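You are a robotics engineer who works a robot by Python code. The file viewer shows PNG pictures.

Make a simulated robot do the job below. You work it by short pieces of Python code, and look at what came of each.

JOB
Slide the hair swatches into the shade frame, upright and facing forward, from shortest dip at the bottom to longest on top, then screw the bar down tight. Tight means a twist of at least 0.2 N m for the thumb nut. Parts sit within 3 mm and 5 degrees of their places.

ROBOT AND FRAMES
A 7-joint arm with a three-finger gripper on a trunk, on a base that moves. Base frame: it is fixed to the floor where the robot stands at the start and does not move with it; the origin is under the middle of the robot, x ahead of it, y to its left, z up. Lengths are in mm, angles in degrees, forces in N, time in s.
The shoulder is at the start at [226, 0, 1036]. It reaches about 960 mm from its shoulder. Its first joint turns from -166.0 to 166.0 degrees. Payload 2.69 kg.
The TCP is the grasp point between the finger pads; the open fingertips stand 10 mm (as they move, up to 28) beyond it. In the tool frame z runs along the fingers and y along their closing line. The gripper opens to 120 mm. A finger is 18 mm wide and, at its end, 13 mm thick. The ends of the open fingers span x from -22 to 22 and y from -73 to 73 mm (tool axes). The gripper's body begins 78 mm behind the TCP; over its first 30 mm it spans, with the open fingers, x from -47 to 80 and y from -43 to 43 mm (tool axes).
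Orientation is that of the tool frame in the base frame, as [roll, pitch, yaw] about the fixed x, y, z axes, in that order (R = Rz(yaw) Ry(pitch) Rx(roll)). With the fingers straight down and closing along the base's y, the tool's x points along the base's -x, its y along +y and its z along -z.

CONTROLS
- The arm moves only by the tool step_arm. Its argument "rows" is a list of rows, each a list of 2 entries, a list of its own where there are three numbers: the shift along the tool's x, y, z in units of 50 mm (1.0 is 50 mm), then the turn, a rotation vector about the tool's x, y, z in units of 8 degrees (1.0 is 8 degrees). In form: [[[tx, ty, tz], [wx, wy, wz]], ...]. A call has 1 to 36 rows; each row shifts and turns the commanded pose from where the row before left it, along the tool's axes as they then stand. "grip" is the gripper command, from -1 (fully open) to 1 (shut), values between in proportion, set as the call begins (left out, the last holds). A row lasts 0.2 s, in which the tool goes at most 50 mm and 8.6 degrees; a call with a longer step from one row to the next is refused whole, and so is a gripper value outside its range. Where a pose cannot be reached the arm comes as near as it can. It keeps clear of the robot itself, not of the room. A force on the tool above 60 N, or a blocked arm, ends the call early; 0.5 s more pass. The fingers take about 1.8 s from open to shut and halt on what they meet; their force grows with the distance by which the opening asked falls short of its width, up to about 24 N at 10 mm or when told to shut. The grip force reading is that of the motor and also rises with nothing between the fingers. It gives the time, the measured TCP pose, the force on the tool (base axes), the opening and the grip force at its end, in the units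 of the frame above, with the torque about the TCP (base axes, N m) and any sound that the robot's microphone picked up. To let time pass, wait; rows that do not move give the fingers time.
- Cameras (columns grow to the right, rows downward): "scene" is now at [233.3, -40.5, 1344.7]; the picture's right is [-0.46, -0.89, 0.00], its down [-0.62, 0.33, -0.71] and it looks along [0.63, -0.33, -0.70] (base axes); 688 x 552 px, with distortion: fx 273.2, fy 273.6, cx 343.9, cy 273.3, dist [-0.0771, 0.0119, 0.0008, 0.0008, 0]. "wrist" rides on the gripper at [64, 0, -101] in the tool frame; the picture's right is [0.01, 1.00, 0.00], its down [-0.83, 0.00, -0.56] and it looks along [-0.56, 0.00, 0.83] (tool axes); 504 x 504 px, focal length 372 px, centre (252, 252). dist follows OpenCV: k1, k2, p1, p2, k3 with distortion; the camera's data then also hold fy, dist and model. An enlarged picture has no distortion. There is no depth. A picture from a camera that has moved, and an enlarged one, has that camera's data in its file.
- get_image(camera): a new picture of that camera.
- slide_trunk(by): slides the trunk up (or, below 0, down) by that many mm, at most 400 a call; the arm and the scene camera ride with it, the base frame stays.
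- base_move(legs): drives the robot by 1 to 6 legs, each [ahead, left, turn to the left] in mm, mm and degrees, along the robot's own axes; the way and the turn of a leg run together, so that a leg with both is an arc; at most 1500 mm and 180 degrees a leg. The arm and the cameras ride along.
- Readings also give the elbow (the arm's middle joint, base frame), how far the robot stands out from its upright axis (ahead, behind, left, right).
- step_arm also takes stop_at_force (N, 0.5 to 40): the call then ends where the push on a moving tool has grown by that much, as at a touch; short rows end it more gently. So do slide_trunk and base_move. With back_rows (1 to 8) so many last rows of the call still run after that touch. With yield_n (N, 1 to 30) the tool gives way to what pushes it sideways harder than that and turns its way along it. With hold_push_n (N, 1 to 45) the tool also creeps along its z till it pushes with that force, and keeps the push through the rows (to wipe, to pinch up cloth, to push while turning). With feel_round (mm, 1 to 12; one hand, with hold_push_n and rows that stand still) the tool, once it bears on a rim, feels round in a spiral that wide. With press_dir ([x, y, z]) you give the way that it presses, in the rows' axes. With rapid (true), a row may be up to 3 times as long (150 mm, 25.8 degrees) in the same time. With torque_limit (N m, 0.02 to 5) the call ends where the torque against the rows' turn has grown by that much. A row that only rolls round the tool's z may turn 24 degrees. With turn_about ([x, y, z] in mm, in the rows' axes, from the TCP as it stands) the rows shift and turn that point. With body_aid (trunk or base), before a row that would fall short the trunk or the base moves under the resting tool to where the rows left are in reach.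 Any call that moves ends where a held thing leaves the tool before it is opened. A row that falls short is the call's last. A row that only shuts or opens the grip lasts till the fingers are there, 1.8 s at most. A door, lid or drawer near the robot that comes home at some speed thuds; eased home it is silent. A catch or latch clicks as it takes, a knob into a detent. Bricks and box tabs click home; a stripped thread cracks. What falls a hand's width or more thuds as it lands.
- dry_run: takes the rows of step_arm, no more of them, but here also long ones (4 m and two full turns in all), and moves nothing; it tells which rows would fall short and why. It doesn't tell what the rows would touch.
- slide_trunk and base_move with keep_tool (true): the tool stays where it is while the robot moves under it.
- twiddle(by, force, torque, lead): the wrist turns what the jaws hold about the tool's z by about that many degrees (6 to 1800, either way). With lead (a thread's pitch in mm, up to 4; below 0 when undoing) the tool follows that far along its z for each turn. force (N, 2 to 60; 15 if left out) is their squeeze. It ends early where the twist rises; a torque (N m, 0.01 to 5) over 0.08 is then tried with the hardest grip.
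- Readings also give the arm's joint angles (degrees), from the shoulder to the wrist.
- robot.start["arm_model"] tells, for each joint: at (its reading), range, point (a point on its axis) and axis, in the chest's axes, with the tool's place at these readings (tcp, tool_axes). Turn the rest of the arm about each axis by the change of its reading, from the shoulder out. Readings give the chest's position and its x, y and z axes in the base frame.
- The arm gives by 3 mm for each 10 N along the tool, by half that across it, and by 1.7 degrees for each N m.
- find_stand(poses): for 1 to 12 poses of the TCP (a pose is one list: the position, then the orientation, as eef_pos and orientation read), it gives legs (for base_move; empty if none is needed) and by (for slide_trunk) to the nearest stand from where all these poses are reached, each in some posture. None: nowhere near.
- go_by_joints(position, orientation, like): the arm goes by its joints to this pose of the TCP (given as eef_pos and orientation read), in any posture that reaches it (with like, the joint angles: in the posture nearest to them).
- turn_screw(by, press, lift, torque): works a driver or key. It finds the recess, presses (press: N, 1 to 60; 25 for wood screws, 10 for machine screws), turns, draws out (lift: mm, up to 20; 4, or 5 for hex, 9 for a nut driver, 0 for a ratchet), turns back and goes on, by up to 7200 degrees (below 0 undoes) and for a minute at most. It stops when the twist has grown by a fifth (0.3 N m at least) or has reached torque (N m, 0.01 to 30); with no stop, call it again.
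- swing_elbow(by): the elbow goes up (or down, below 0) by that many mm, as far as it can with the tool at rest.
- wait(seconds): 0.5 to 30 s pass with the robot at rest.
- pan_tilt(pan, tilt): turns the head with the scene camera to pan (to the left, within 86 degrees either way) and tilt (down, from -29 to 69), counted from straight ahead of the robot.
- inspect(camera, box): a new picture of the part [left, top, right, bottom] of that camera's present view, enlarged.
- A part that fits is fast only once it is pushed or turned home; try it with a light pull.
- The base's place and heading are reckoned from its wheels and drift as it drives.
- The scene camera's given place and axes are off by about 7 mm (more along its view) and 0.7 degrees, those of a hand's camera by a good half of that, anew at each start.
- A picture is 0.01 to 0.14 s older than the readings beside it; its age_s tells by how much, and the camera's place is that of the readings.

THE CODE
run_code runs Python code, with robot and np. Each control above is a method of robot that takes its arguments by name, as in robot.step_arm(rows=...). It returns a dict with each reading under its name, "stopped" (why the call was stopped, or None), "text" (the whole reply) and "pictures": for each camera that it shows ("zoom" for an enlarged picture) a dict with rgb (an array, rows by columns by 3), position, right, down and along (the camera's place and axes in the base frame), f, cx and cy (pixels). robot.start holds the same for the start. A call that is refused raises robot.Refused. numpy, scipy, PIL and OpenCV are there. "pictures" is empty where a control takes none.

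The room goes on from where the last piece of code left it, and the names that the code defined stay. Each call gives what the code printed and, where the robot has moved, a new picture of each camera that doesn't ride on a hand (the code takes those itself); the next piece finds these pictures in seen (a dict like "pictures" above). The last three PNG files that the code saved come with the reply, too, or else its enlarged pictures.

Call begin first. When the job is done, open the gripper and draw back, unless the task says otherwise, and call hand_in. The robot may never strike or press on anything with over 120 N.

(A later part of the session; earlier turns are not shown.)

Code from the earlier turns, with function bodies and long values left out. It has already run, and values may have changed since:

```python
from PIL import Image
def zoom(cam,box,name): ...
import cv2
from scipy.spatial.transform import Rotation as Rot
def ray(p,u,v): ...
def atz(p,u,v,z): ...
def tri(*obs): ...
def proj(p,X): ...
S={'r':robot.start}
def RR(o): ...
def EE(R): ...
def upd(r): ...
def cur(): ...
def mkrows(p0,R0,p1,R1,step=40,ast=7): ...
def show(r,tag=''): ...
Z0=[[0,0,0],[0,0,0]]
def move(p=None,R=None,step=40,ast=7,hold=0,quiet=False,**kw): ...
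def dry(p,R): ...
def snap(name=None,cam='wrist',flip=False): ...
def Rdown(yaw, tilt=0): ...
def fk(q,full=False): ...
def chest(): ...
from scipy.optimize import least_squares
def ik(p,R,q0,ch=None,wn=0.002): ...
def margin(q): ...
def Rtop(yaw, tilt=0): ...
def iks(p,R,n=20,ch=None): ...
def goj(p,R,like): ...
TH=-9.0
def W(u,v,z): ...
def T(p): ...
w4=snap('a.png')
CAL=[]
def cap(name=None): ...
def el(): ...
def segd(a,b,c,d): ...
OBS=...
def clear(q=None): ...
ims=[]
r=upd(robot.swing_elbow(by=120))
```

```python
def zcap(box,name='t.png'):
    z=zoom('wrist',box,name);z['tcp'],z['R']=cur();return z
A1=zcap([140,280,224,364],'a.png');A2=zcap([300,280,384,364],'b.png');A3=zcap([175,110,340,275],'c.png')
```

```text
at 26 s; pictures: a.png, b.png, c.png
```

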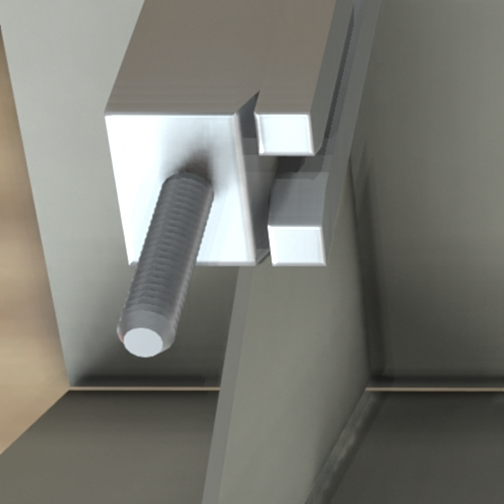

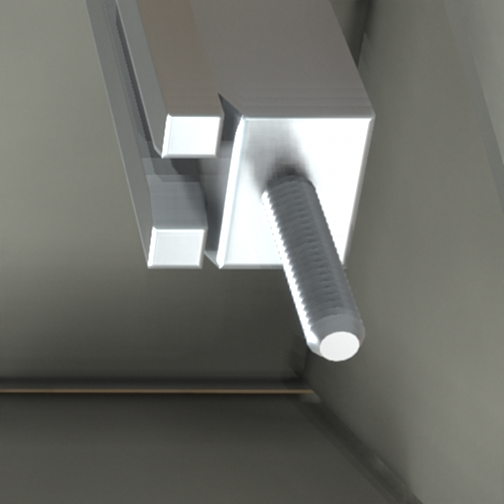

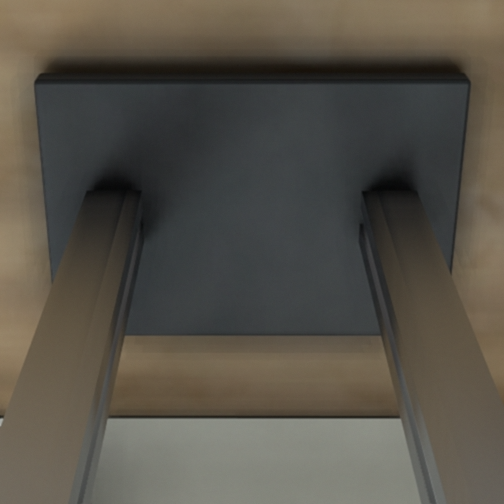

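```python
from PIL import ImageDraw
def zat(X,half=42,cam='wrist',ref=None):
    ref=ref or snap(cam=cam)
    u,v=proj(ref,X);H,Wd=ref['rgb'].shape[:2]
    u=np.clip(u,half,Wd-half);v=np.clip(v,half,H-half)
    z=robot.inspect(camera=cam,box=[int(u-half),int(v-half),int(u-half)+2*half,int(v-half)+2*half])['pictures']['zoom']
    z['tcp'],z['R']=cur();return z
def comp(zs,name):
    Image.fromarray(np.hstack([z['rgb'] for z in zs])).save(name)
SL=W(1059,53,1036);SR=W(1059,-65,1036)
move(W(1110,20,1115),Rtop(TH+45,0),hold=2);el()
p=cap();B1=zat(SL,48,ref=p);B2=zat(SR,48,ref=p);comp([B1,B2],'a.png')
move(W(1059,50,1115),Rtop(TH+90,0),hold=2);el()
p=cap();C1=zat(SL,48,ref=p);C2=zat(SR,48,ref=p);comp([C1,C2],'b.png')
move(W(1059,-5,1115),Rtop(TH,0),quiet=True)
move(W(1059,-60,1115),Rtop(TH-90,0),hold=2);el()
p=cap();D1=zat(SL,48,ref=p);D2=zat(SR,48,ref=p);comp([D1,D2],'c.png')
```

```text
t 27.7 pos [1101.2, -154.2, 1113.6] ori [180.0, 0.0, 36.2] F [-0.8, -0.8, -0.2] M [-0.01, 0.02, -0.02] w 119.9 gf 0.0 
q [-58.8, 119.8, 86.7, 53.0, 67.1, 109.8, -44.0] elbow [ 777.86  -19.05 1213.8 ]
 t 29.7 pos [1055.6, -117.0, 1116.3] ori [179.7, 0.0, 80.5] F [0.7, 0.9, 0.9] M [0.0, 0.0, -0.01] w 119.9 gf 0.1 
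q [-70.6, 120.7, 83.6, 63.3, 64.3, 108.1, -88.1] elbow [ 722.12   10.7  1223.9 ]
 t 35.8 pos [1038.4, -224.1, 1114.6] ori [-179.9, 0.0, -98.9] F [-0.3, 0.5, 0.8] M [0.01, 0.0, 0.0] w 119.9 gf 0.0 
q [-66.6, 112.2, 67.2, 78.3, 70.8, 115.3, 69.6] elbow [ 746.35   18.79 1185.1 ]
at 36 s; pictures: scene, a.png, b.png, c.png
```

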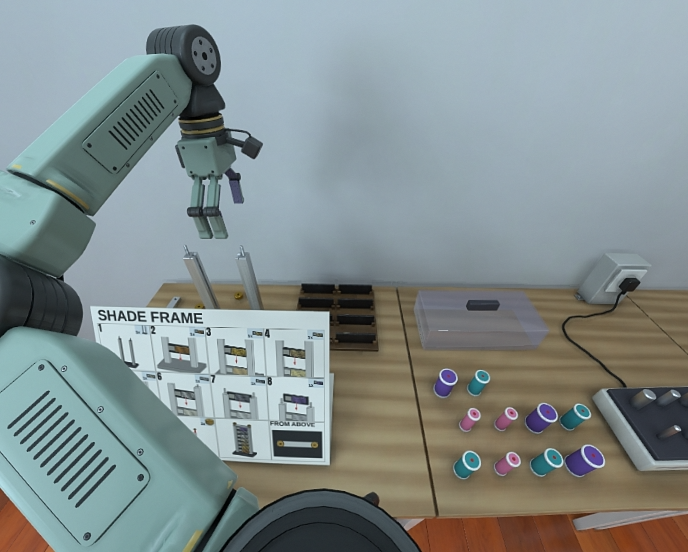

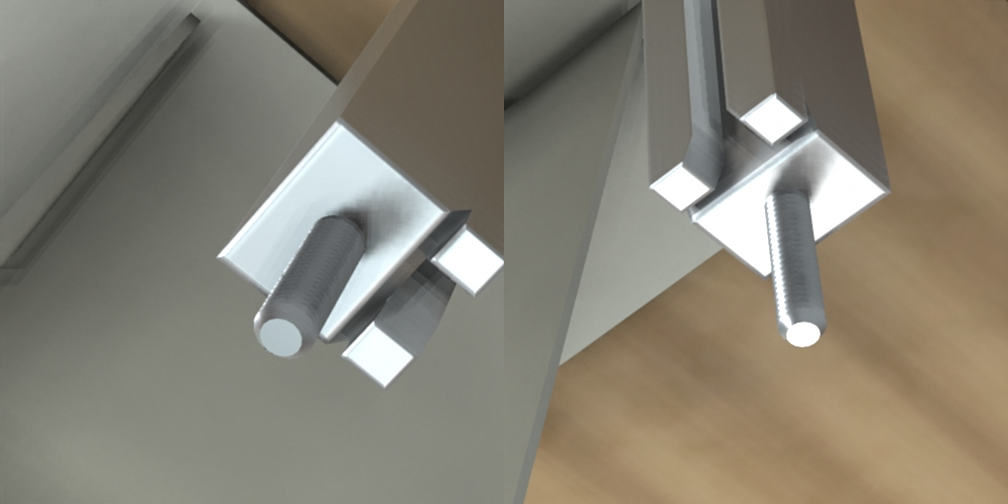

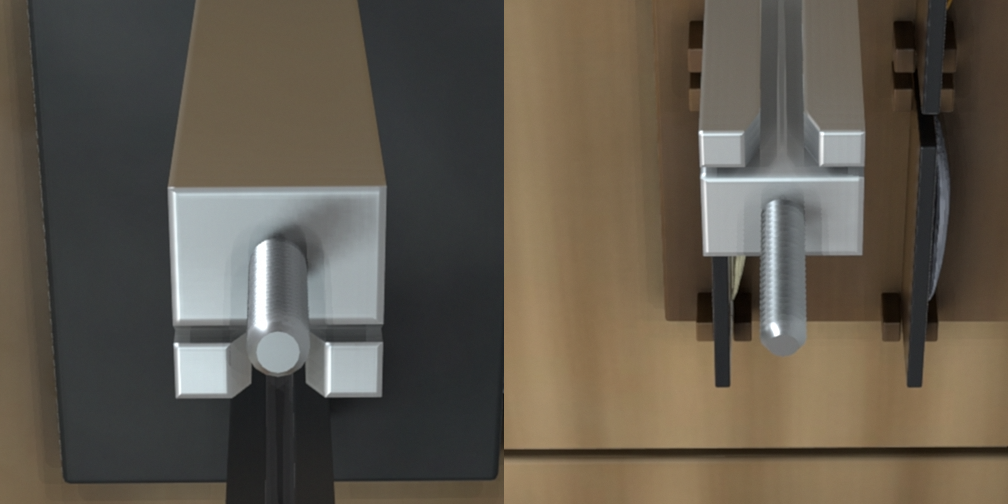

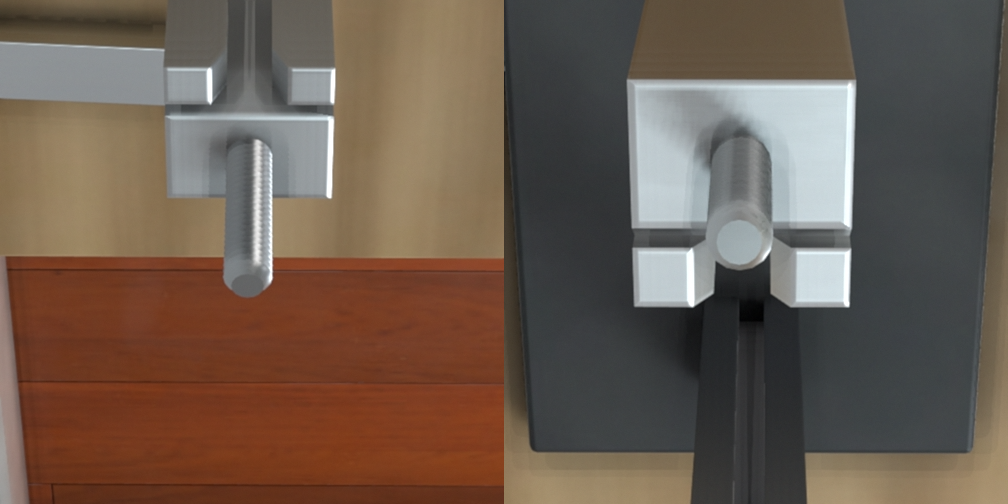

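```python
OB=[
 (0,A1,dict(sL=(143,342),Lob=(105,114),Lof=(128,265),Lib=(311,113),Lif=(326,265))),
 (0,A2,dict(sR=(339,345),Rob=(375,117),Rib=(163,115),Rif=(147,268))),
 (1,B1,dict(sL=(281,337),Lob=(340,120),Lof=(217,257),Lif=(385,388))),
 (1,B2,dict(sR=(299,333),Rif=(145,187),Rib=(271,93),Rob=(387,192),Rof=(262,277))),
 (2,C1,dict(sL=(278,352),Lof=(169,186),Lob=(386,186),Lif=(176,398),Lib=(382,397))),
 (2,C2,dict(sR=(279,344),Rif=(195,131),Rib=(361,131),Rof=(200,255),Rob=(358,255))),
 (3,D1,dict(sL=(247,285),Lib=(165,67),Lif=(335,68),Lob=(167,197),Lof=(332,198))),
 (3,D2,dict(sR=(234,241),Rob=(123,80),Rof=(352,80),Rib=(130,307),Rif=(346,307))),
]
DC=np.zeros(6)
def corr(p,dc=None,extra=None):
    dc=DC if dc is None else dc
    if extra is not None: dc=dc+extra
    M=np.array([p['right'],p['down'],p['along']]).T
    q=dict(p);q['position']=np.array(p['position'])+M@dc[:3]
    M2=M@Rot.from_rotvec(np.radians(dc[3:])).as_matrix()
    q['right'],q['down'],q['along']=M2.T
    return q
def bundle(OB):
    names=sorted({n for _,_,d in OB for n in d});nv=max(o[0] for o in OB)+1
    X0=[tri(*[(p,*d[n]) for _,p,d in OB if n in d])[0] for n in names]
    def f(x):
        dc=x[:6];E=x[6:6+6*nv].reshape(nv,6);X=x[6+6*nv:].reshape(-1,3);res=[]
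        for i,p,d in OB:
            q=corr(p,dc,E[i])
            for n,uv in d.items(): res+=list((proj(q,X[names.index(n)])-uv)/1.5)
        return np.r_[res,dc[:3]/3,dc[3:]/0.4,(E[:,:3]/0.5).ravel(),(E[:,3:]/0.12).ravel()]
    s=least_squares(f,np.r_[np.zeros(6+6*nv),np.ravel(X0)])
    cov=np.linalg.inv(s.jac.T@s.jac)
    print('dc',s.x[:6],'sd',np.sqrt(np.diag(cov))[:6],'cost',s.cost);print(s.x[6:6+6*nv].reshape(nv,6))
    X=s.x[6+6*nv:].reshape(-1,3);sd=np.sqrt(np.diag(cov))[6+6*nv:].reshape(-1,3)
    for n,x,e in zip(names,X,sd): print(n,T(x),e)
    return s.x[:6],dict(zip(names,X))
DC,PTS=bundle(OB)
```

```text
dc [ 0.6   0.73  0.99 -0.1  -0.26 -0.24] sd [0.92 2.39 2.55 0.19 0.23 0.31] cost 13.150764305264712
[[ 0.2   0.27 -0.94 -0.08  0.04  0.02]
 [ 0.08 -0.5   0.04  0.06 -0.04  0.05]
 [-0.42  0.11  0.5   0.02 -0.04 -0.08]
 [ 0.16  0.13  0.42 -0.01  0.01 -0.01]]
Lib [1070.89   32.56 1025.43] [0.49 0.74 4.48]
Lif [1049.49   32.54 1025.32] [0.52 0.79 4.5 ]
Lob [1070.68   54.55 1025.55] [0.58 1.03 4.48]
Lof [1049.28   54.58 1025.37] [0.6  1.08 4.5 ]
Rib [1071.66  -54.26 1025.49] [0.48 0.78 4.5 ]
Rif [1050.11  -54.59 1025.34] [0.61 0.76 4.52]
Rob [1071.8   -76.44 1025.62] [0.58 1.08 4.51]
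Rof [1050.39  -76.6  1025.26] [0.72 1.05 4.54]
sL [1060.12   46.76 1048.82] [0.52 0.93 4.2 ]
sR [1061.07  -68.81 1048.72] [0.58 0.94 4.23]
at 36 s; pictures: none, as the robot has not moved
```

```python
X,e=tri((corr(A3),35,81),(corr(D2),27,451));print('BL',T(X),e);zb_=X[2]
X,e=tri((corr(A3),470,81),(corr(C1),499,481));print('BR',T(X),e)
print('FR',T(atz(corr(C1),63,481,X[2])),'FL',T(atz(corr(D2),469,451,zb_)))
FY=TH+0.45
move(W(1102,-192,1100),Rtop(TH-90,0),hold=2);el()
move(W(1102,-192,980),Rtop(TH-90,0),hold=2,grip=0.5);el();print(clear())
p=cap('a.png')
```

```text
BL [1113.57   71.55  777.98] [0.29, 0.29]
BR [1115.19  -91.54  781.26] [0.44, 0.44]
FR [1008.51  -91.92  781.26] FL [1007.01   70.1   777.98]
 t 37.4 pos [1060.3, -364.5, 1100.6] ori [-179.9, 0.0, -98.8] F [0.8, 0.2, -1.0] M [0.02, 0.02, -0.02] w 119.9 gf 0.1 
q [-52.0, 113.8, 71.0, 79.1, 68.7, 111.5, 54.8] elbow [ 810.42  -32.22 1189.3 ]
 t 38.7 pos [1055.4, -360.9, 980.0] ori [-179.8, -0.1, -99.0] F [0.1, 0.5, -0.1] M [0.0, -0.02, 0.0] w 29.6 gf 0.0 
q [-57.0, 104.2, 76.8, 93.3, 74.7, 101.7, 50.8] elbow [ 804.35    4.18 1130.9 ]
{'board': (135, 182), 'postR': (161, 133), 'postL': (220, 250)}
at 39 s; pictures: scene, a.png
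```

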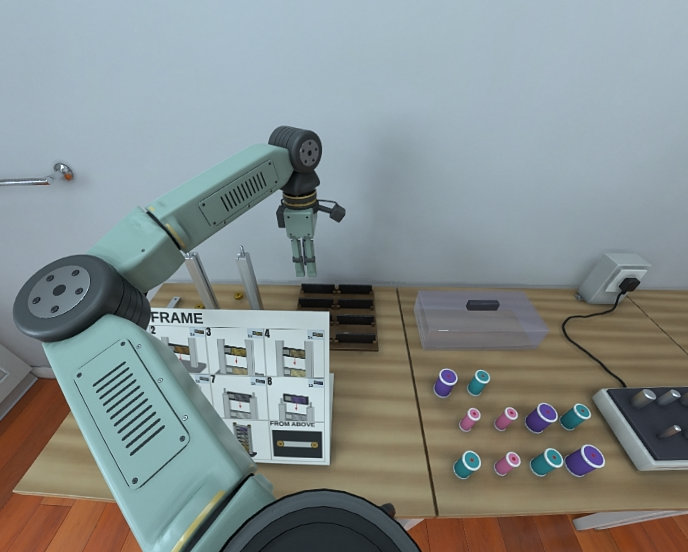

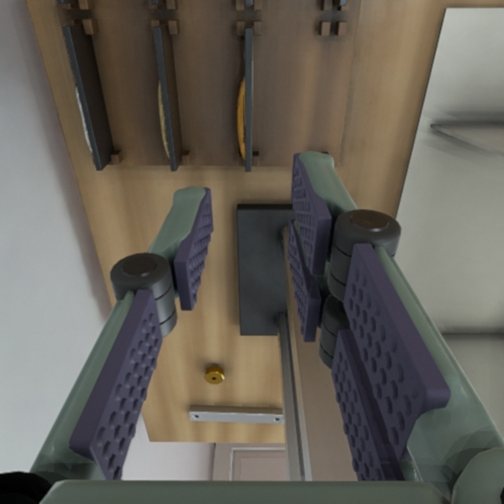

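```python
E1=zcap([50,10,290,250],'a.png')
r=upd(robot.swing_elbow(by=120));el()
move(W(1102,-230,880),Rtop(TH-90,0),hold=2);el();print(clear())
p=cap('b.png')
```

```text
q [-58.4, 123.0, 94.4, 93.3, 57.1, 84.5, 58.4] elbow [ 777.28  -25.62 1232.7 ]
 t 41.2 pos [1050.8, -399.7, 881.1] ori [-179.9, 0.0, -98.9] F [0.0, -0.2, -0.2] M [0.0, -0.02, 0.0] w 30.0 gf 0.1 
q [-54.5, 108.7, 94.3, 99.6, 72.2, 82.9, 47.0] elbow [ 815.28  -10.49 1146.2 ]
{'board': (113, 184), 'postR': (131, 169), 'postL': (217, 287)}
at 41 s; pictures: scene, a.png, b.png
```

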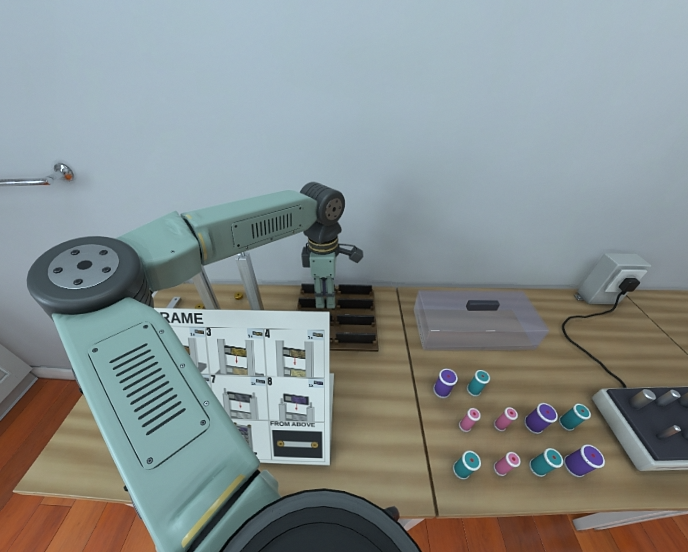

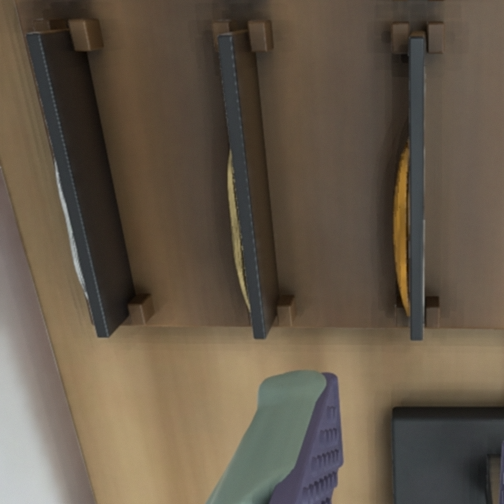

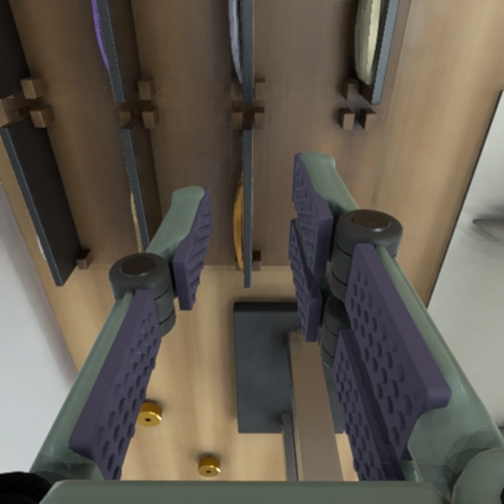

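```python
r=upd(robot.swing_elbow(by=120));el();print(clear())
p=cap()
E2=zcap([120,80,360,320],'a.png')
c4=corr(CAL[4]);print(CAL[4]['tcp'])
Image.fromarray(cv2.resize(CAL[4]['rgb'][0:300,50:450],None,fx=3,fy=3,interpolation=cv2.INTER_CUBIC)).save('b.png')
```

```text
q [-51.2, 123.5, 108.5, 99.6, 57.7, 69.3, 53.6] elbow [ 807.03  -47.24 1227.8 ]
{'board': (151, 184), 'postR': (155, 169), 'postL': (251, 287)}
[1117.1 -430.9  937.4]
at 42 s; pictures: scene, a.png, b.png
```

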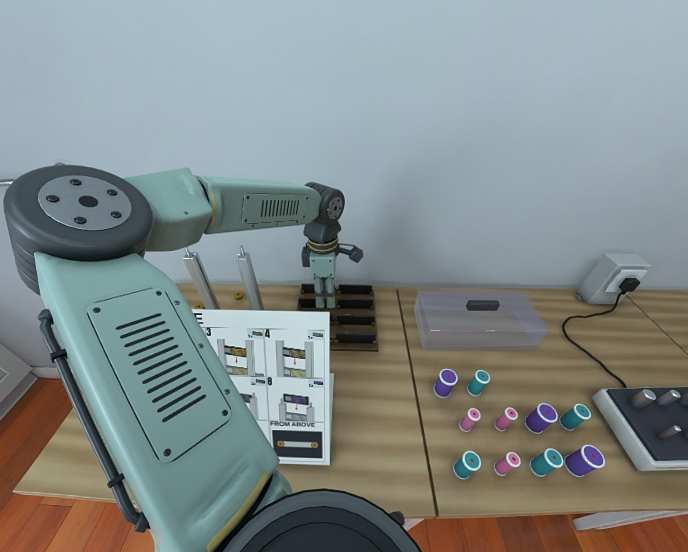

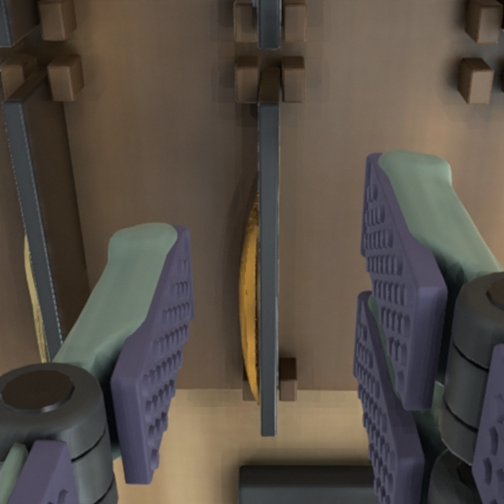

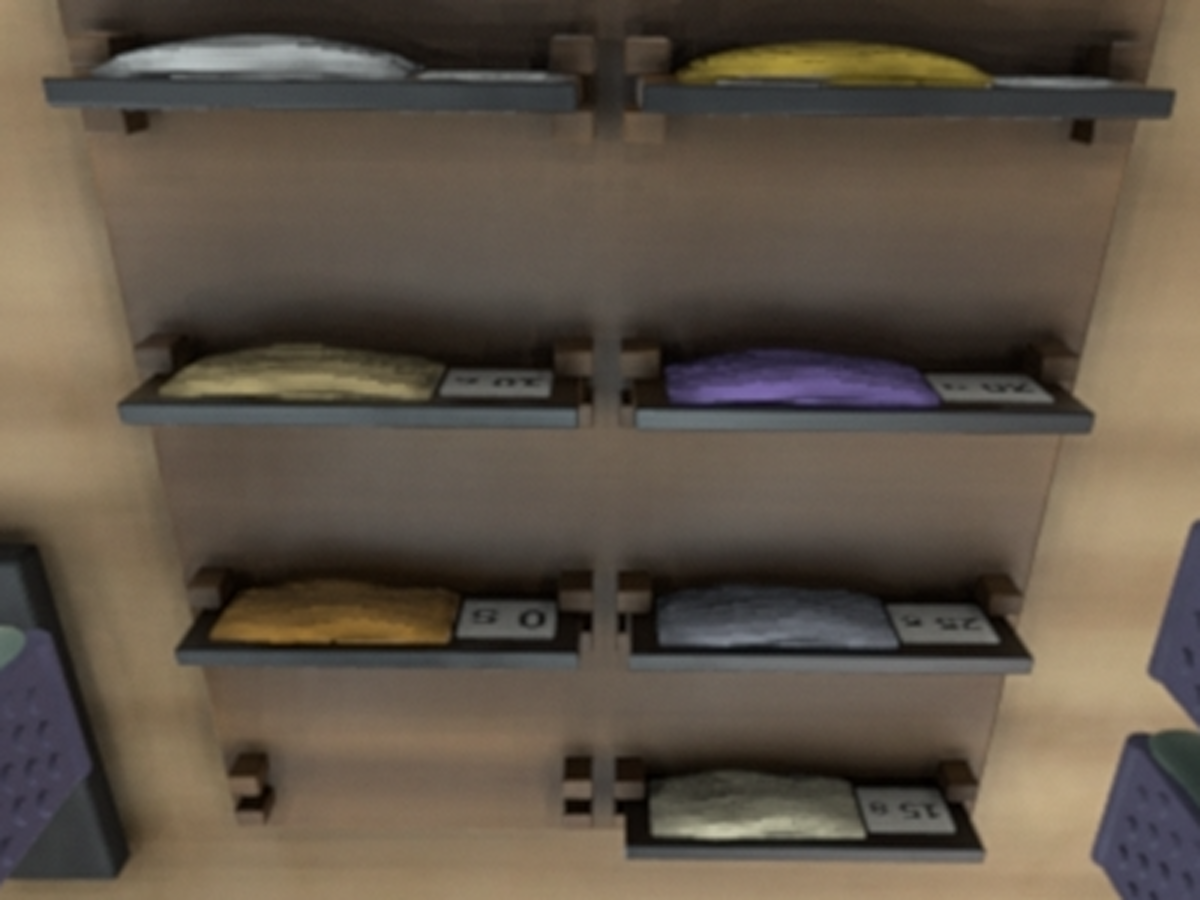

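```python
def u3(x,y): return (50+(x+0.5)/3-0.5,(y+0.5)/3-0.5)
ends=dict(silver=((46,92),(578,95)),gold=((643,98),(1172,103)),blond=((120,412),(579,416)),violet=((636,419),(1092,423)),orange=((178,656),(577,660)),grey=((631,662),(1031,665)),pale=((627,851),(983,855)))
big=dict(CAL[4]);big['f']*=3;big['cx']=(big['cx']-50+0.5)*3-0.5;big['cy']=(big['cy']+0.5)*3-0.5
OB2=OB+[(4,big,dict(oL=ends['orange'][0],oR=ends['orange'][1],bL=ends['blond'][0],bR=ends['blond'][1],sgL=ends['silver'][0],sgR=ends['silver'][1],gL=ends['grey'][0])),
 (5,E1,dict(oR=(417,39),oL=(417,339),bR=(225,37),bL=(260,338),sgR=(33,34),sgL=(103,337))),
 (6,E2,dict(oR=(269,104),oL=(268,435),bR=(13,103),gL=(269,47)))]
DC,PTS=bundle(OB2)
zs=np.mean([PTS[k][2] for k in('oL','oR','bL','bR')])
SW={}
for k,(a,b) in ends.items():
    A=T(atz(corr(big),*a,zs));B=T(atz(corr(big),*b,zs));SW[k]=(A+B)/2
    print(k,SW[k],'len',np.linalg.norm(A-B).round(1),'ang',np.degrees(np.arctan2(-(A-B)[0],(A-B)[1])).round(2))
```

```text
dc [ 0.81 -0.47  0.46 -0.06 -0.31 -0.1 ] sd [0.88 1.95 2.48 0.17 0.22 0.29] cost 16.314932938776277
[[ 0.22  0.14 -1.   -0.05  0.05  0.  ]
 [ 0.14 -0.42  0.12  0.05 -0.03  0.05]
 [-0.47  0.11  0.46  0.01 -0.06 -0.08]
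 [ 0.21  0.24  0.49 -0.03  0.01 -0.01]
 [-0.09 -0.04  0.03  0.01 -0.01 -0.03]
 [ 0.36  0.01  0.08 -0.02  0.09  0.06]
 [-0.34 -0.06 -0.16  0.02 -0.07 -0.01]]
Lib [1071.04   33.02 1023.01] [0.46 0.48 3.46]
Lif [1049.4    33.06 1022.89] [0.5  0.49 3.46]
Lob [1070.88   55.26 1023.13] [0.53 0.59 3.46]
Lof [1049.24   55.35 1022.93] [0.57 0.61 3.47]
Rib [1071.59  -54.76 1023.07] [0.48 0.57 3.46]
Rif [1049.8   -55.03 1022.91] [0.52 0.58 3.46]
Rob [1071.68  -77.19 1023.2 ] [0.56 0.7  3.46]
Rof [1050.03  -77.3  1022.82] [0.6  0.72 3.47]
bL [1162.44 -143.32  797.58] [0.78 1.06 4.1 ]
bR [1162.03 -242.49  796.64] [0.72 0.73 3.84]
gL [1101.78 -255.13  797.35] [0.83 0.78 4.  ]
oL [1102.37 -143.32  797.3 ] [0.65 1.1  3.89]
oR [1101.83 -242.04  796.37] [0.75 0.74 3.95]
sL [1060.18   47.41 1046.67] [0.51 0.54 3.36]
sR [1060.84  -69.43 1046.57] [0.53 0.65 3.36]
sgL [1222.15 -144.06  798.94] [1.14 1.1  4.15]
sgR [1222.27 -243.03  797.53] [0.99 0.9  4.15]
silver [1222.08 -193.32  796.97] len 99.8 ang 0.09
gold [1221.66 -305.05  796.97] len 99.3 ang -0.1
blond [1162.15 -193.08  796.97] len 99.7 ang -0.06
violet [1161.48 -304.92  796.97] len 99.2 ang -0.07
orange [1102.04 -192.7   796.97] len 98.6 ang -0.15
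grey [1101.48 -304.77  796.97] len 98.9 ang 0.02
pale [1041.8  -304.6   796.97] len 98.6 ang -0.24
at 42 s; pictures: none, as the robot has not moved
```

```python
def fine(p,R,tol=0.5,atol=0.25,n=3,**kw):
    for i in range(n):
        p0,R0=cur()
        e=np.linalg.norm(p0-p);a=np.degrees(np.linalg.norm(Rot.from_matrix(R0.T@R).as_rotvec()))
        if e<tol and a<atol: break
        r=move(p,R,step=20,hold=2,quiet=True,**kw)
        if r['stopped']: break
    p0,R0=cur()
    print('  fine: T',T(p0),'err',T(p0-p),'ang',np.degrees(Rot.from_matrix(R0@R.T).as_rotvec()),'F',S['r']['contact_force'],'w',S['r']['grip_width'])
def up_elbow():
    if S['r']['elbow'][2]<1205: upd(robot.swing_elbow(by=150))
RP=Rtop(TH-90,0)
s=SW['orange']
move(W(s[0],s[1],840),RP,hold=2);el();print(clear());up_elbow()
fine(W(s[0],s[1],838),RP)
r=move(W(s[0],s[1],811),RP,step=10,hold=2,stop_at_force=5);el();print(clear())
fine(W(s[0],s[1],811),RP)
p=snap('a.png')
z=zoom('scene',[280,230,390,350],'b.png')
```

```text
t 43.4 pos [1060.3, -361.9, 840.0] ori [-180.0, -0.1, -99.0] F [0.3, -0.1, 0.7] M [0.0, 0.0, -0.02] w 30.0 gf 0.0 
q [-55.9, 112.4, 104.2, 99.0, 69.0, 73.6, 53.2] elbow [ 804.43   -7.86 1164.1 ]
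{'board': (102, 186), 'postR': (97, 133), 'postL': (197, 249)}
  fine: T [1101.93 -192.79  837.7 ] err [-0.11 -0.1  -0.3 ] ang [-0.18  0.13 -0.4 ] F [0.0, 0.2, -0.2] w 30.0
 t 48.0 pos [1057.7, -363.2, 810.8] ori [179.8, 0.3, -99.1] F [-0.1, 0.4, 0.9] M [0.01, -0.02, 0.0] w 30.0 gf 0.1 
q [-53.6, 114.3, 110.6, 99.6, 67.7, 67.7, 53.4] elbow [ 813.04  -17.43 1171.2 ]
{'board': (94, 186), 'postR': (94, 135), 'postL': (198, 252)}
  fine: T [1102.07 -193.68  811.  ] err [ 0.03 -0.99  0.  ] ang [-0.18  0.13 -0.3 ] F [0.7, 0.4, -0.7] w 30.0
at 50 s; pictures: scene, a.png, b.png
```

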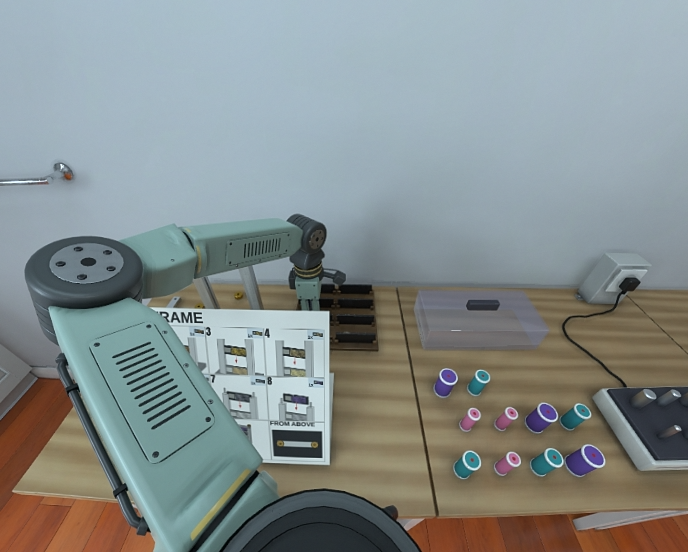

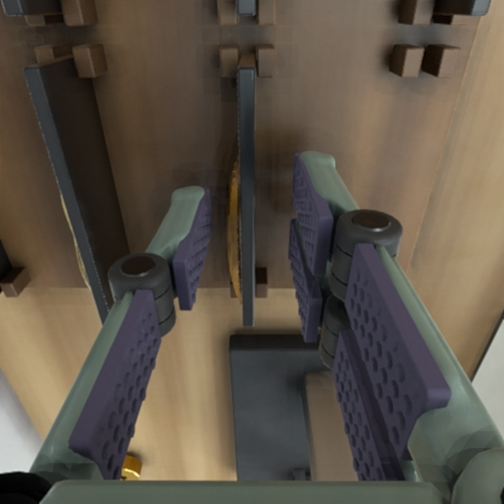

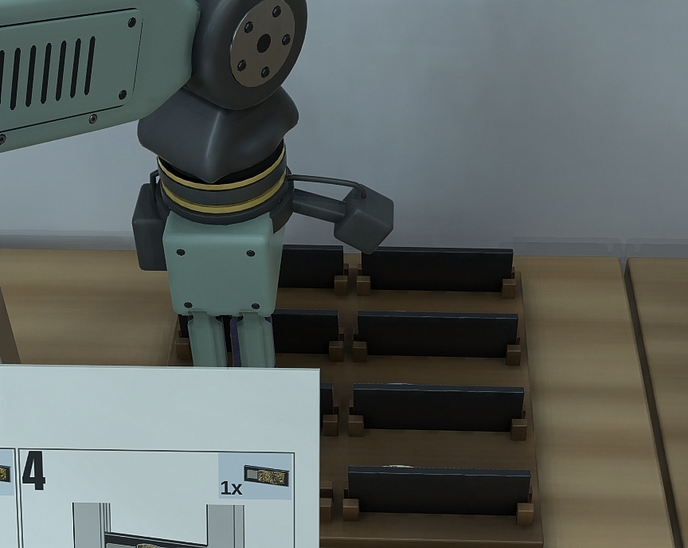

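```python
def toolray(p,u,v):
    o,d=ray(corr(p),u,v);t,R=p.get('tcp',cur()[0]),p.get('R',cur()[1])
    return R.T@(o-t),R.T@d
def inhand(p,a,b,L=99.2):
    o,d1=toolray(p,*a);o,d2=toolray(p,*b)
    e=d1/d1[2]-d2/d2[2];h=L/np.linalg.norm(e)
    A=o+d1/d1[2]*h;B=o+d2/d2[2]*h
    print('in hand: centre',(A+B)/2,'ends',A,B);return (A+B)/2
inhand(p,(246,69),(248,325))
r=upd(robot.step_arm(rows=[Z0],grip=1));show(r)
r=upd(robot.wait(seconds=0.5));show(r)
p=snap('a.png')
```

```text
in hand: centre [-0.94 -1.09 14.57] ends [48.66 -1.17 14.57] [-50.54  -1.01  14.57]
 t 51.2 pos [1058.8, -363.8, 810.4] ori [-180.0, -0.1, -99.3] F [1.2, -0.6, -0.3] M [-0.02, -0.05, 0.08] w 11.0 gf 23.9 
 t 51.7 pos [1058.8, -363.8, 810.4] ori [-180.0, -0.1, -99.3] F [1.6, -0.1, 0.0] M [0.0, -0.04, 0.04] w 11.0 gf 24.0
at 52 s; pictures: scene, a.png
```

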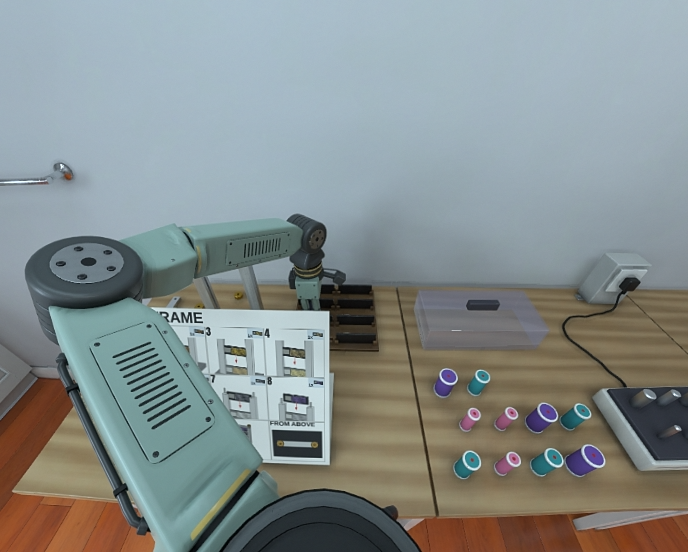

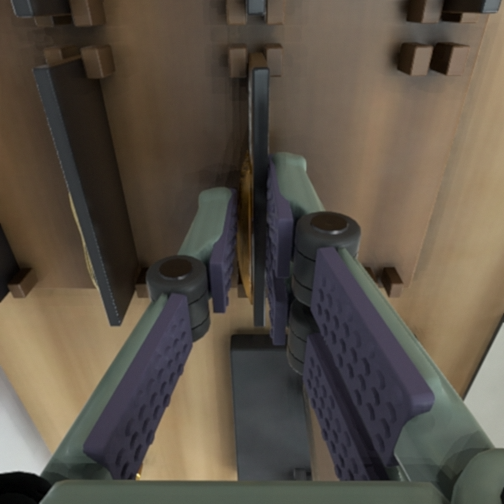

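```python
p0,R0=cur()
r=move(p0+[0,0,30],R0,step=8,hold=2,stop_at_force=8);print(r['text'][-300:])
r=move(p0+[0,0,110],RP,hold=2);el();print(clear())
p=snap('a.png')
z=zcap([120,40,400,350],'b.png')
```

```text
t 53.5 pos [1058.8, -363.5, 840.8] ori [179.9, -0.1, -99.4] F [0.6, 0.2, -0.2] M [0.02, 0.01, 0.0] w 11.0 gf 23.6 
ool's z of: [120.0, -230.0]
trunk travel left (down, up): [-613.0, 0.0]
robot x, y, heading: [314.7, -325.9, -8.6]
stands out: [791.0, 306.0, 344.0, 306.0]
chest position: [441.9, -342.1, 1034.8]
chest axes: [[0.9887, -0.1502, 0.0], [0.1502, 0.9887, 0.0], [0.0, 0.0, 1.0]]
head pan, tilt: [0.0, 40.0]
 t 54.5 pos [1058.8, -364.9, 919.8] ori [-179.5, 0.3, -99.0] F [-0.8, 0.0, -0.9] M [-0.01, 0.01, 0.0] w 11.0 gf 23.6 
q [-58.1, 109.3, 89.5, 97.0, 71.3, 88.0, 51.5] elbow [ 795.38    1.34 1155.1 ]
{'board': (132, 184), 'postR': (137, 136), 'postL': (215, 253)}
at 54 s; pictures: scene, a.png, b.png
```

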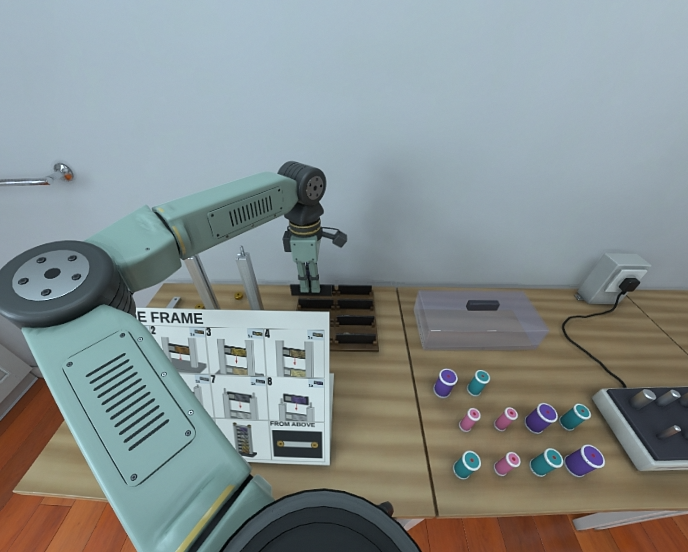

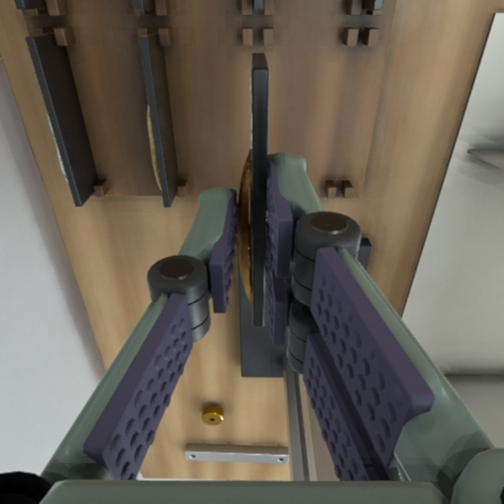

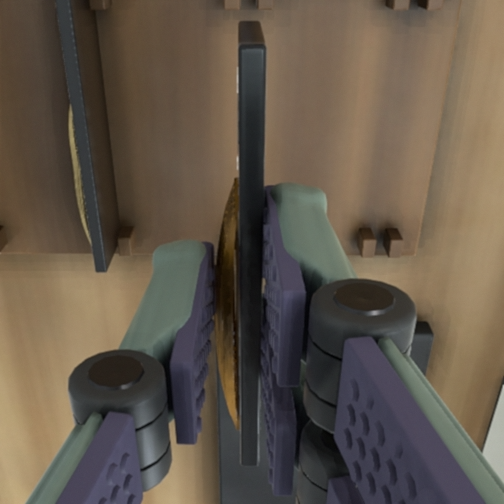

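```python
H=inhand(z,(252,46),(250,464))
o,d=toolray(z,249.5,22);print('bottom near end',o+d*(H[0]+49.6-o[0])/d[0])
FC=np.array([1060.5,-11.0]);FY=TH+0.35;RI=Rtop(FY+90,0)
def carry():
    move(W(1120,-220,1090),RP,hold=1,quiet=True)
    move(W(1120,-180,1100),Rtop(TH,0),ast=8,quiet=True)
    move(W(1115,-100,1105),RI,ast=8,quiet=True)
    move(W(1110,FC[1],1105),RI,hold=1,quiet=True)
def above(H,zb):
    # TCP pose that puts the top-edge centre H (tool axes) over the frame's centre
    P=W(FC[0],FC[1],0)-RI@np.array([H[0],H[1],0]);P[2]=zb;return P
carry()
move(above(H,1105),RI,step=20,hold=2);fine(above(H,1105),RI);el()
p=snap('a.png')
z=zoom('scene',[165,190,275,300],'b.png')
```

```text
in hand: centre [-0.21  2.93 12.  ] ends [49.39  2.37 12.  ] [-49.81   3.49  12.  ]
bottom near end [49.39  2.34 48.34]
 t 55.4 pos [1063.5, -370.4, 960.6] ori [-179.4, 0.2, -99.1] F [0.5, -0.2, 0.2] M [0.04, 0.01, -0.01] w 0.1 gf 19.8 STOP:stopped in row 3: the held thing left the tool; the commanded pose is now the measured one
 t 63.9 pos [1042.5, -177.8, 1105.4] ori [-180.0, -0.2, 81.1] F [0.0, 0.2, -0.4] M [-0.01, 0.02, 0.0] w 0.1 gf 19.4 
  fine: T [1057.56  -11.1  1105.1 ] err [-0.01 -0.29  0.1 ] ang [-0.18  0.13 -0.05] F [-0.5, 0.6, 0.0] w 0.1
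q [-71.5, 119.0, 78.4, 74.4, 63.6, 107.5, -99.9] elbow [ 717.68   15.06 1220.9 ]
at 65 s; pictures: scene, a.png, b.png
```

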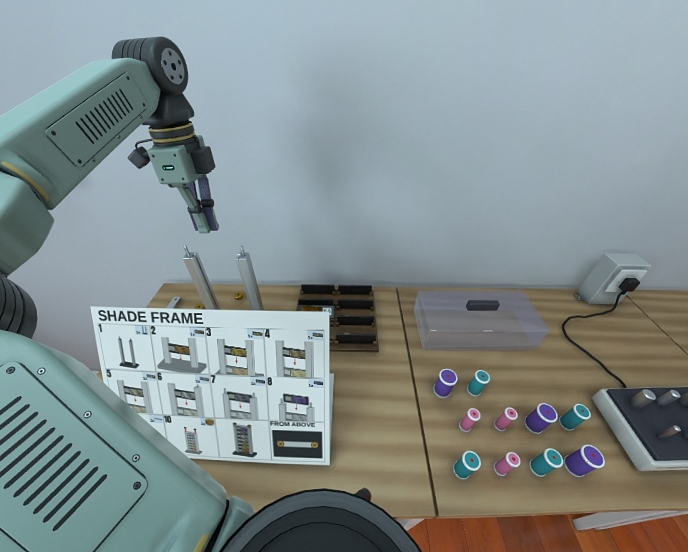

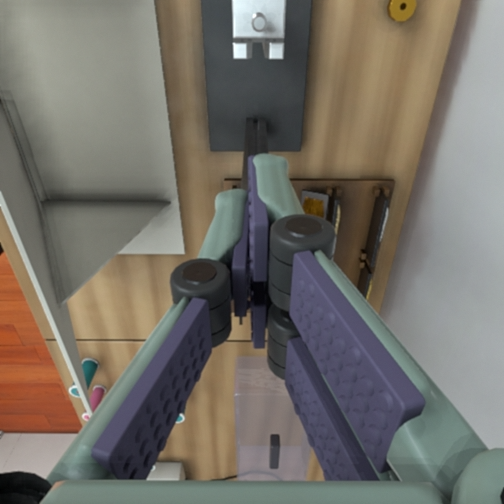

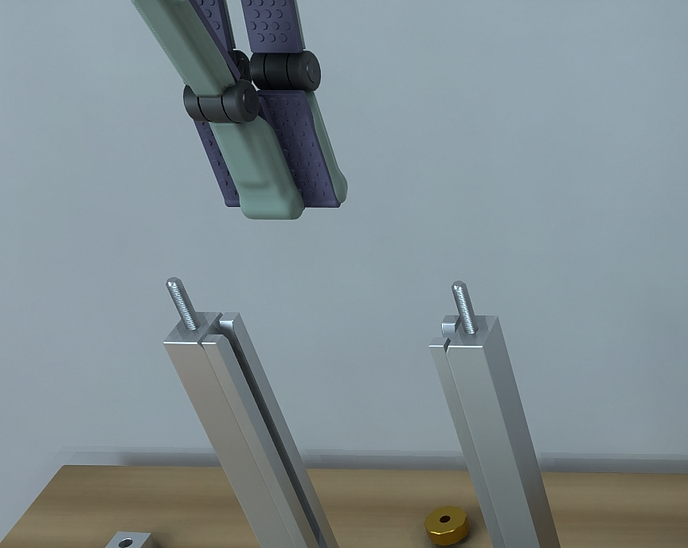

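```python
class Halt(Exception): pass
def go(*a,**k):
    k.setdefault('quiet',True);r=move(*a,**k)
    if r['stopped']: raise Halt(r['stopped'])
    if 'sound' in r or 'heard' in r['text']: print([l for l in r['text'].split('\n') if 'sound' in l or 'heard' in l])
    return r
go(W(1115,-100,1105),RI)
go(W(1120,-190,1090),Rtop(TH,0),grip=0)
go(W(1150,-190,960),Rtop(TH,0),hold=2);up_elbow();el();print(clear())
p=cap('a.png');F1=zcap([130,20,380,270],'b.png')
```

```text
q [-48.7, 123.9, 105.3, 82.1, 54.4, 82.0, -25.9] elbow [ 813.25  -60.32 1232.4 ]
{'board': (195, 233), 'postR': (181, 155), 'postL': (256, 262)}
at 72 s; pictures: scene, a.png, b.png
```

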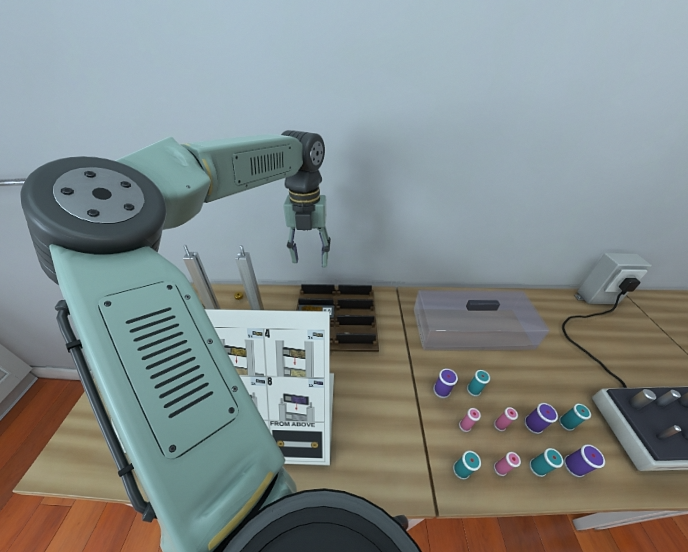

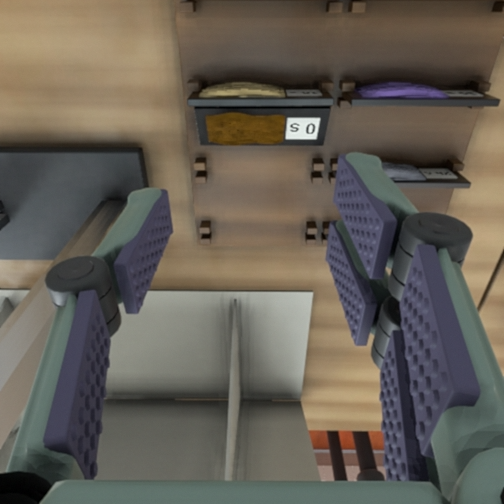

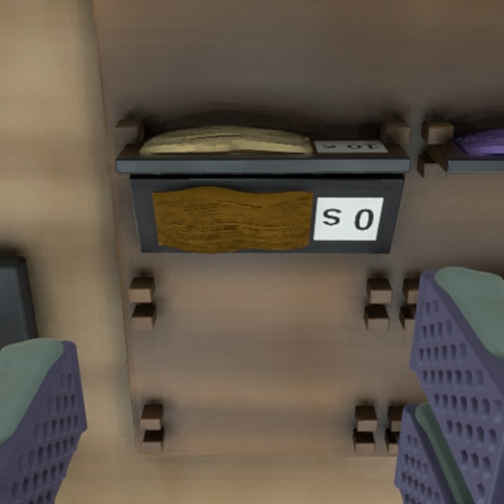

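```python
def bylen(p,a,b,L=99.2):
    q=corr(p);o,d1=ray(q,*a);o,d2=ray(q,*b)
    h=L/np.linalg.norm(d1/d1[2]-d2/d2[2]);return T(o-d1/d1[2]*h),T(o-d2/d2[2]*h)
print('near edge',bylen(F1,(142,252),(391,252)))
print('far edge',bylen(F1,(131,178),(404,178)))
print('row2 top',bylen(F1,(117,166),(410,166)))
go(W(1135,-230,900),Rtop(TH-90,0),hold=2);up_elbow();el();print(clear())
p=cap('a.png')
F2=zat(W(1135,-192,770),120,ref=p);Image.fromarray(F2['rgb']).save('b.png')
```

```text
near edge (array([1120.32, -147.01,  767.92]), array([1121.14, -246.2 ,  767.92]))
far edge (array([1151.06, -146.68,  779.03]), array([1151.75, -245.88,  779.03]))
row2 top (array([1158.81, -145.  ,  796.28]), array([1159.48, -244.19,  796.28]))
q [-46.4, 123.8, 111.3, 91.0, 54.3, 71.7, 58.0] elbow [ 823.28  -70.58 1225.7 ]
{'board': (167, 217), 'postR': (161, 179), 'postL': (254, 293)}
at 77 s; pictures: scene, a.png, b.png
```

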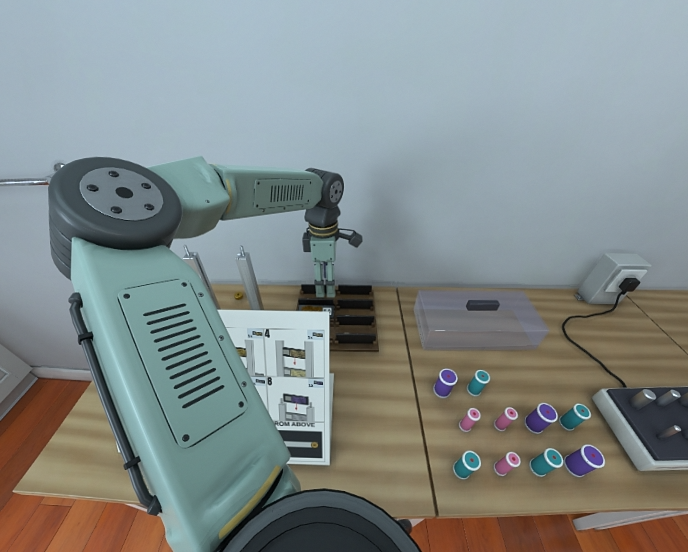

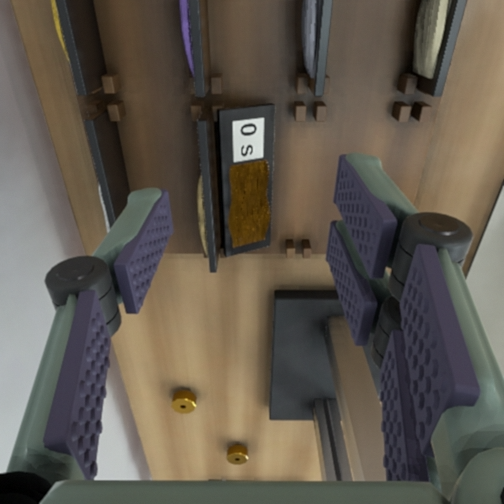

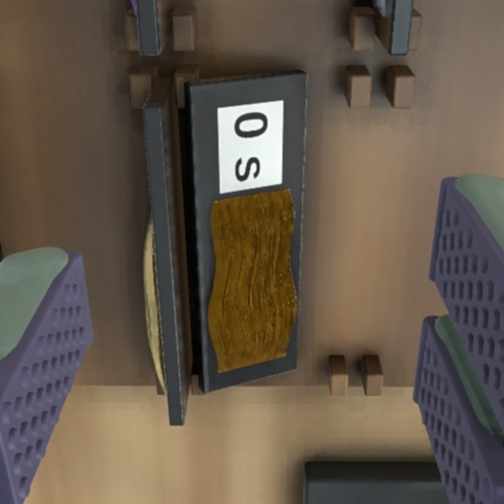

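```python
G1=zat(W(1125,-245,772),42,ref=p);G2=zat(W(1125,-147,772),42,ref=p);comp([G1,G2],'a.png')
Image.fromarray(cv2.resize(F1['rgb'][100:470,90:460],None,fx=3,fy=3,interpolation=cv2.INTER_CUBIC)).save('b.png')
```

```text
at 77 s; pictures: a.png, b.png
```

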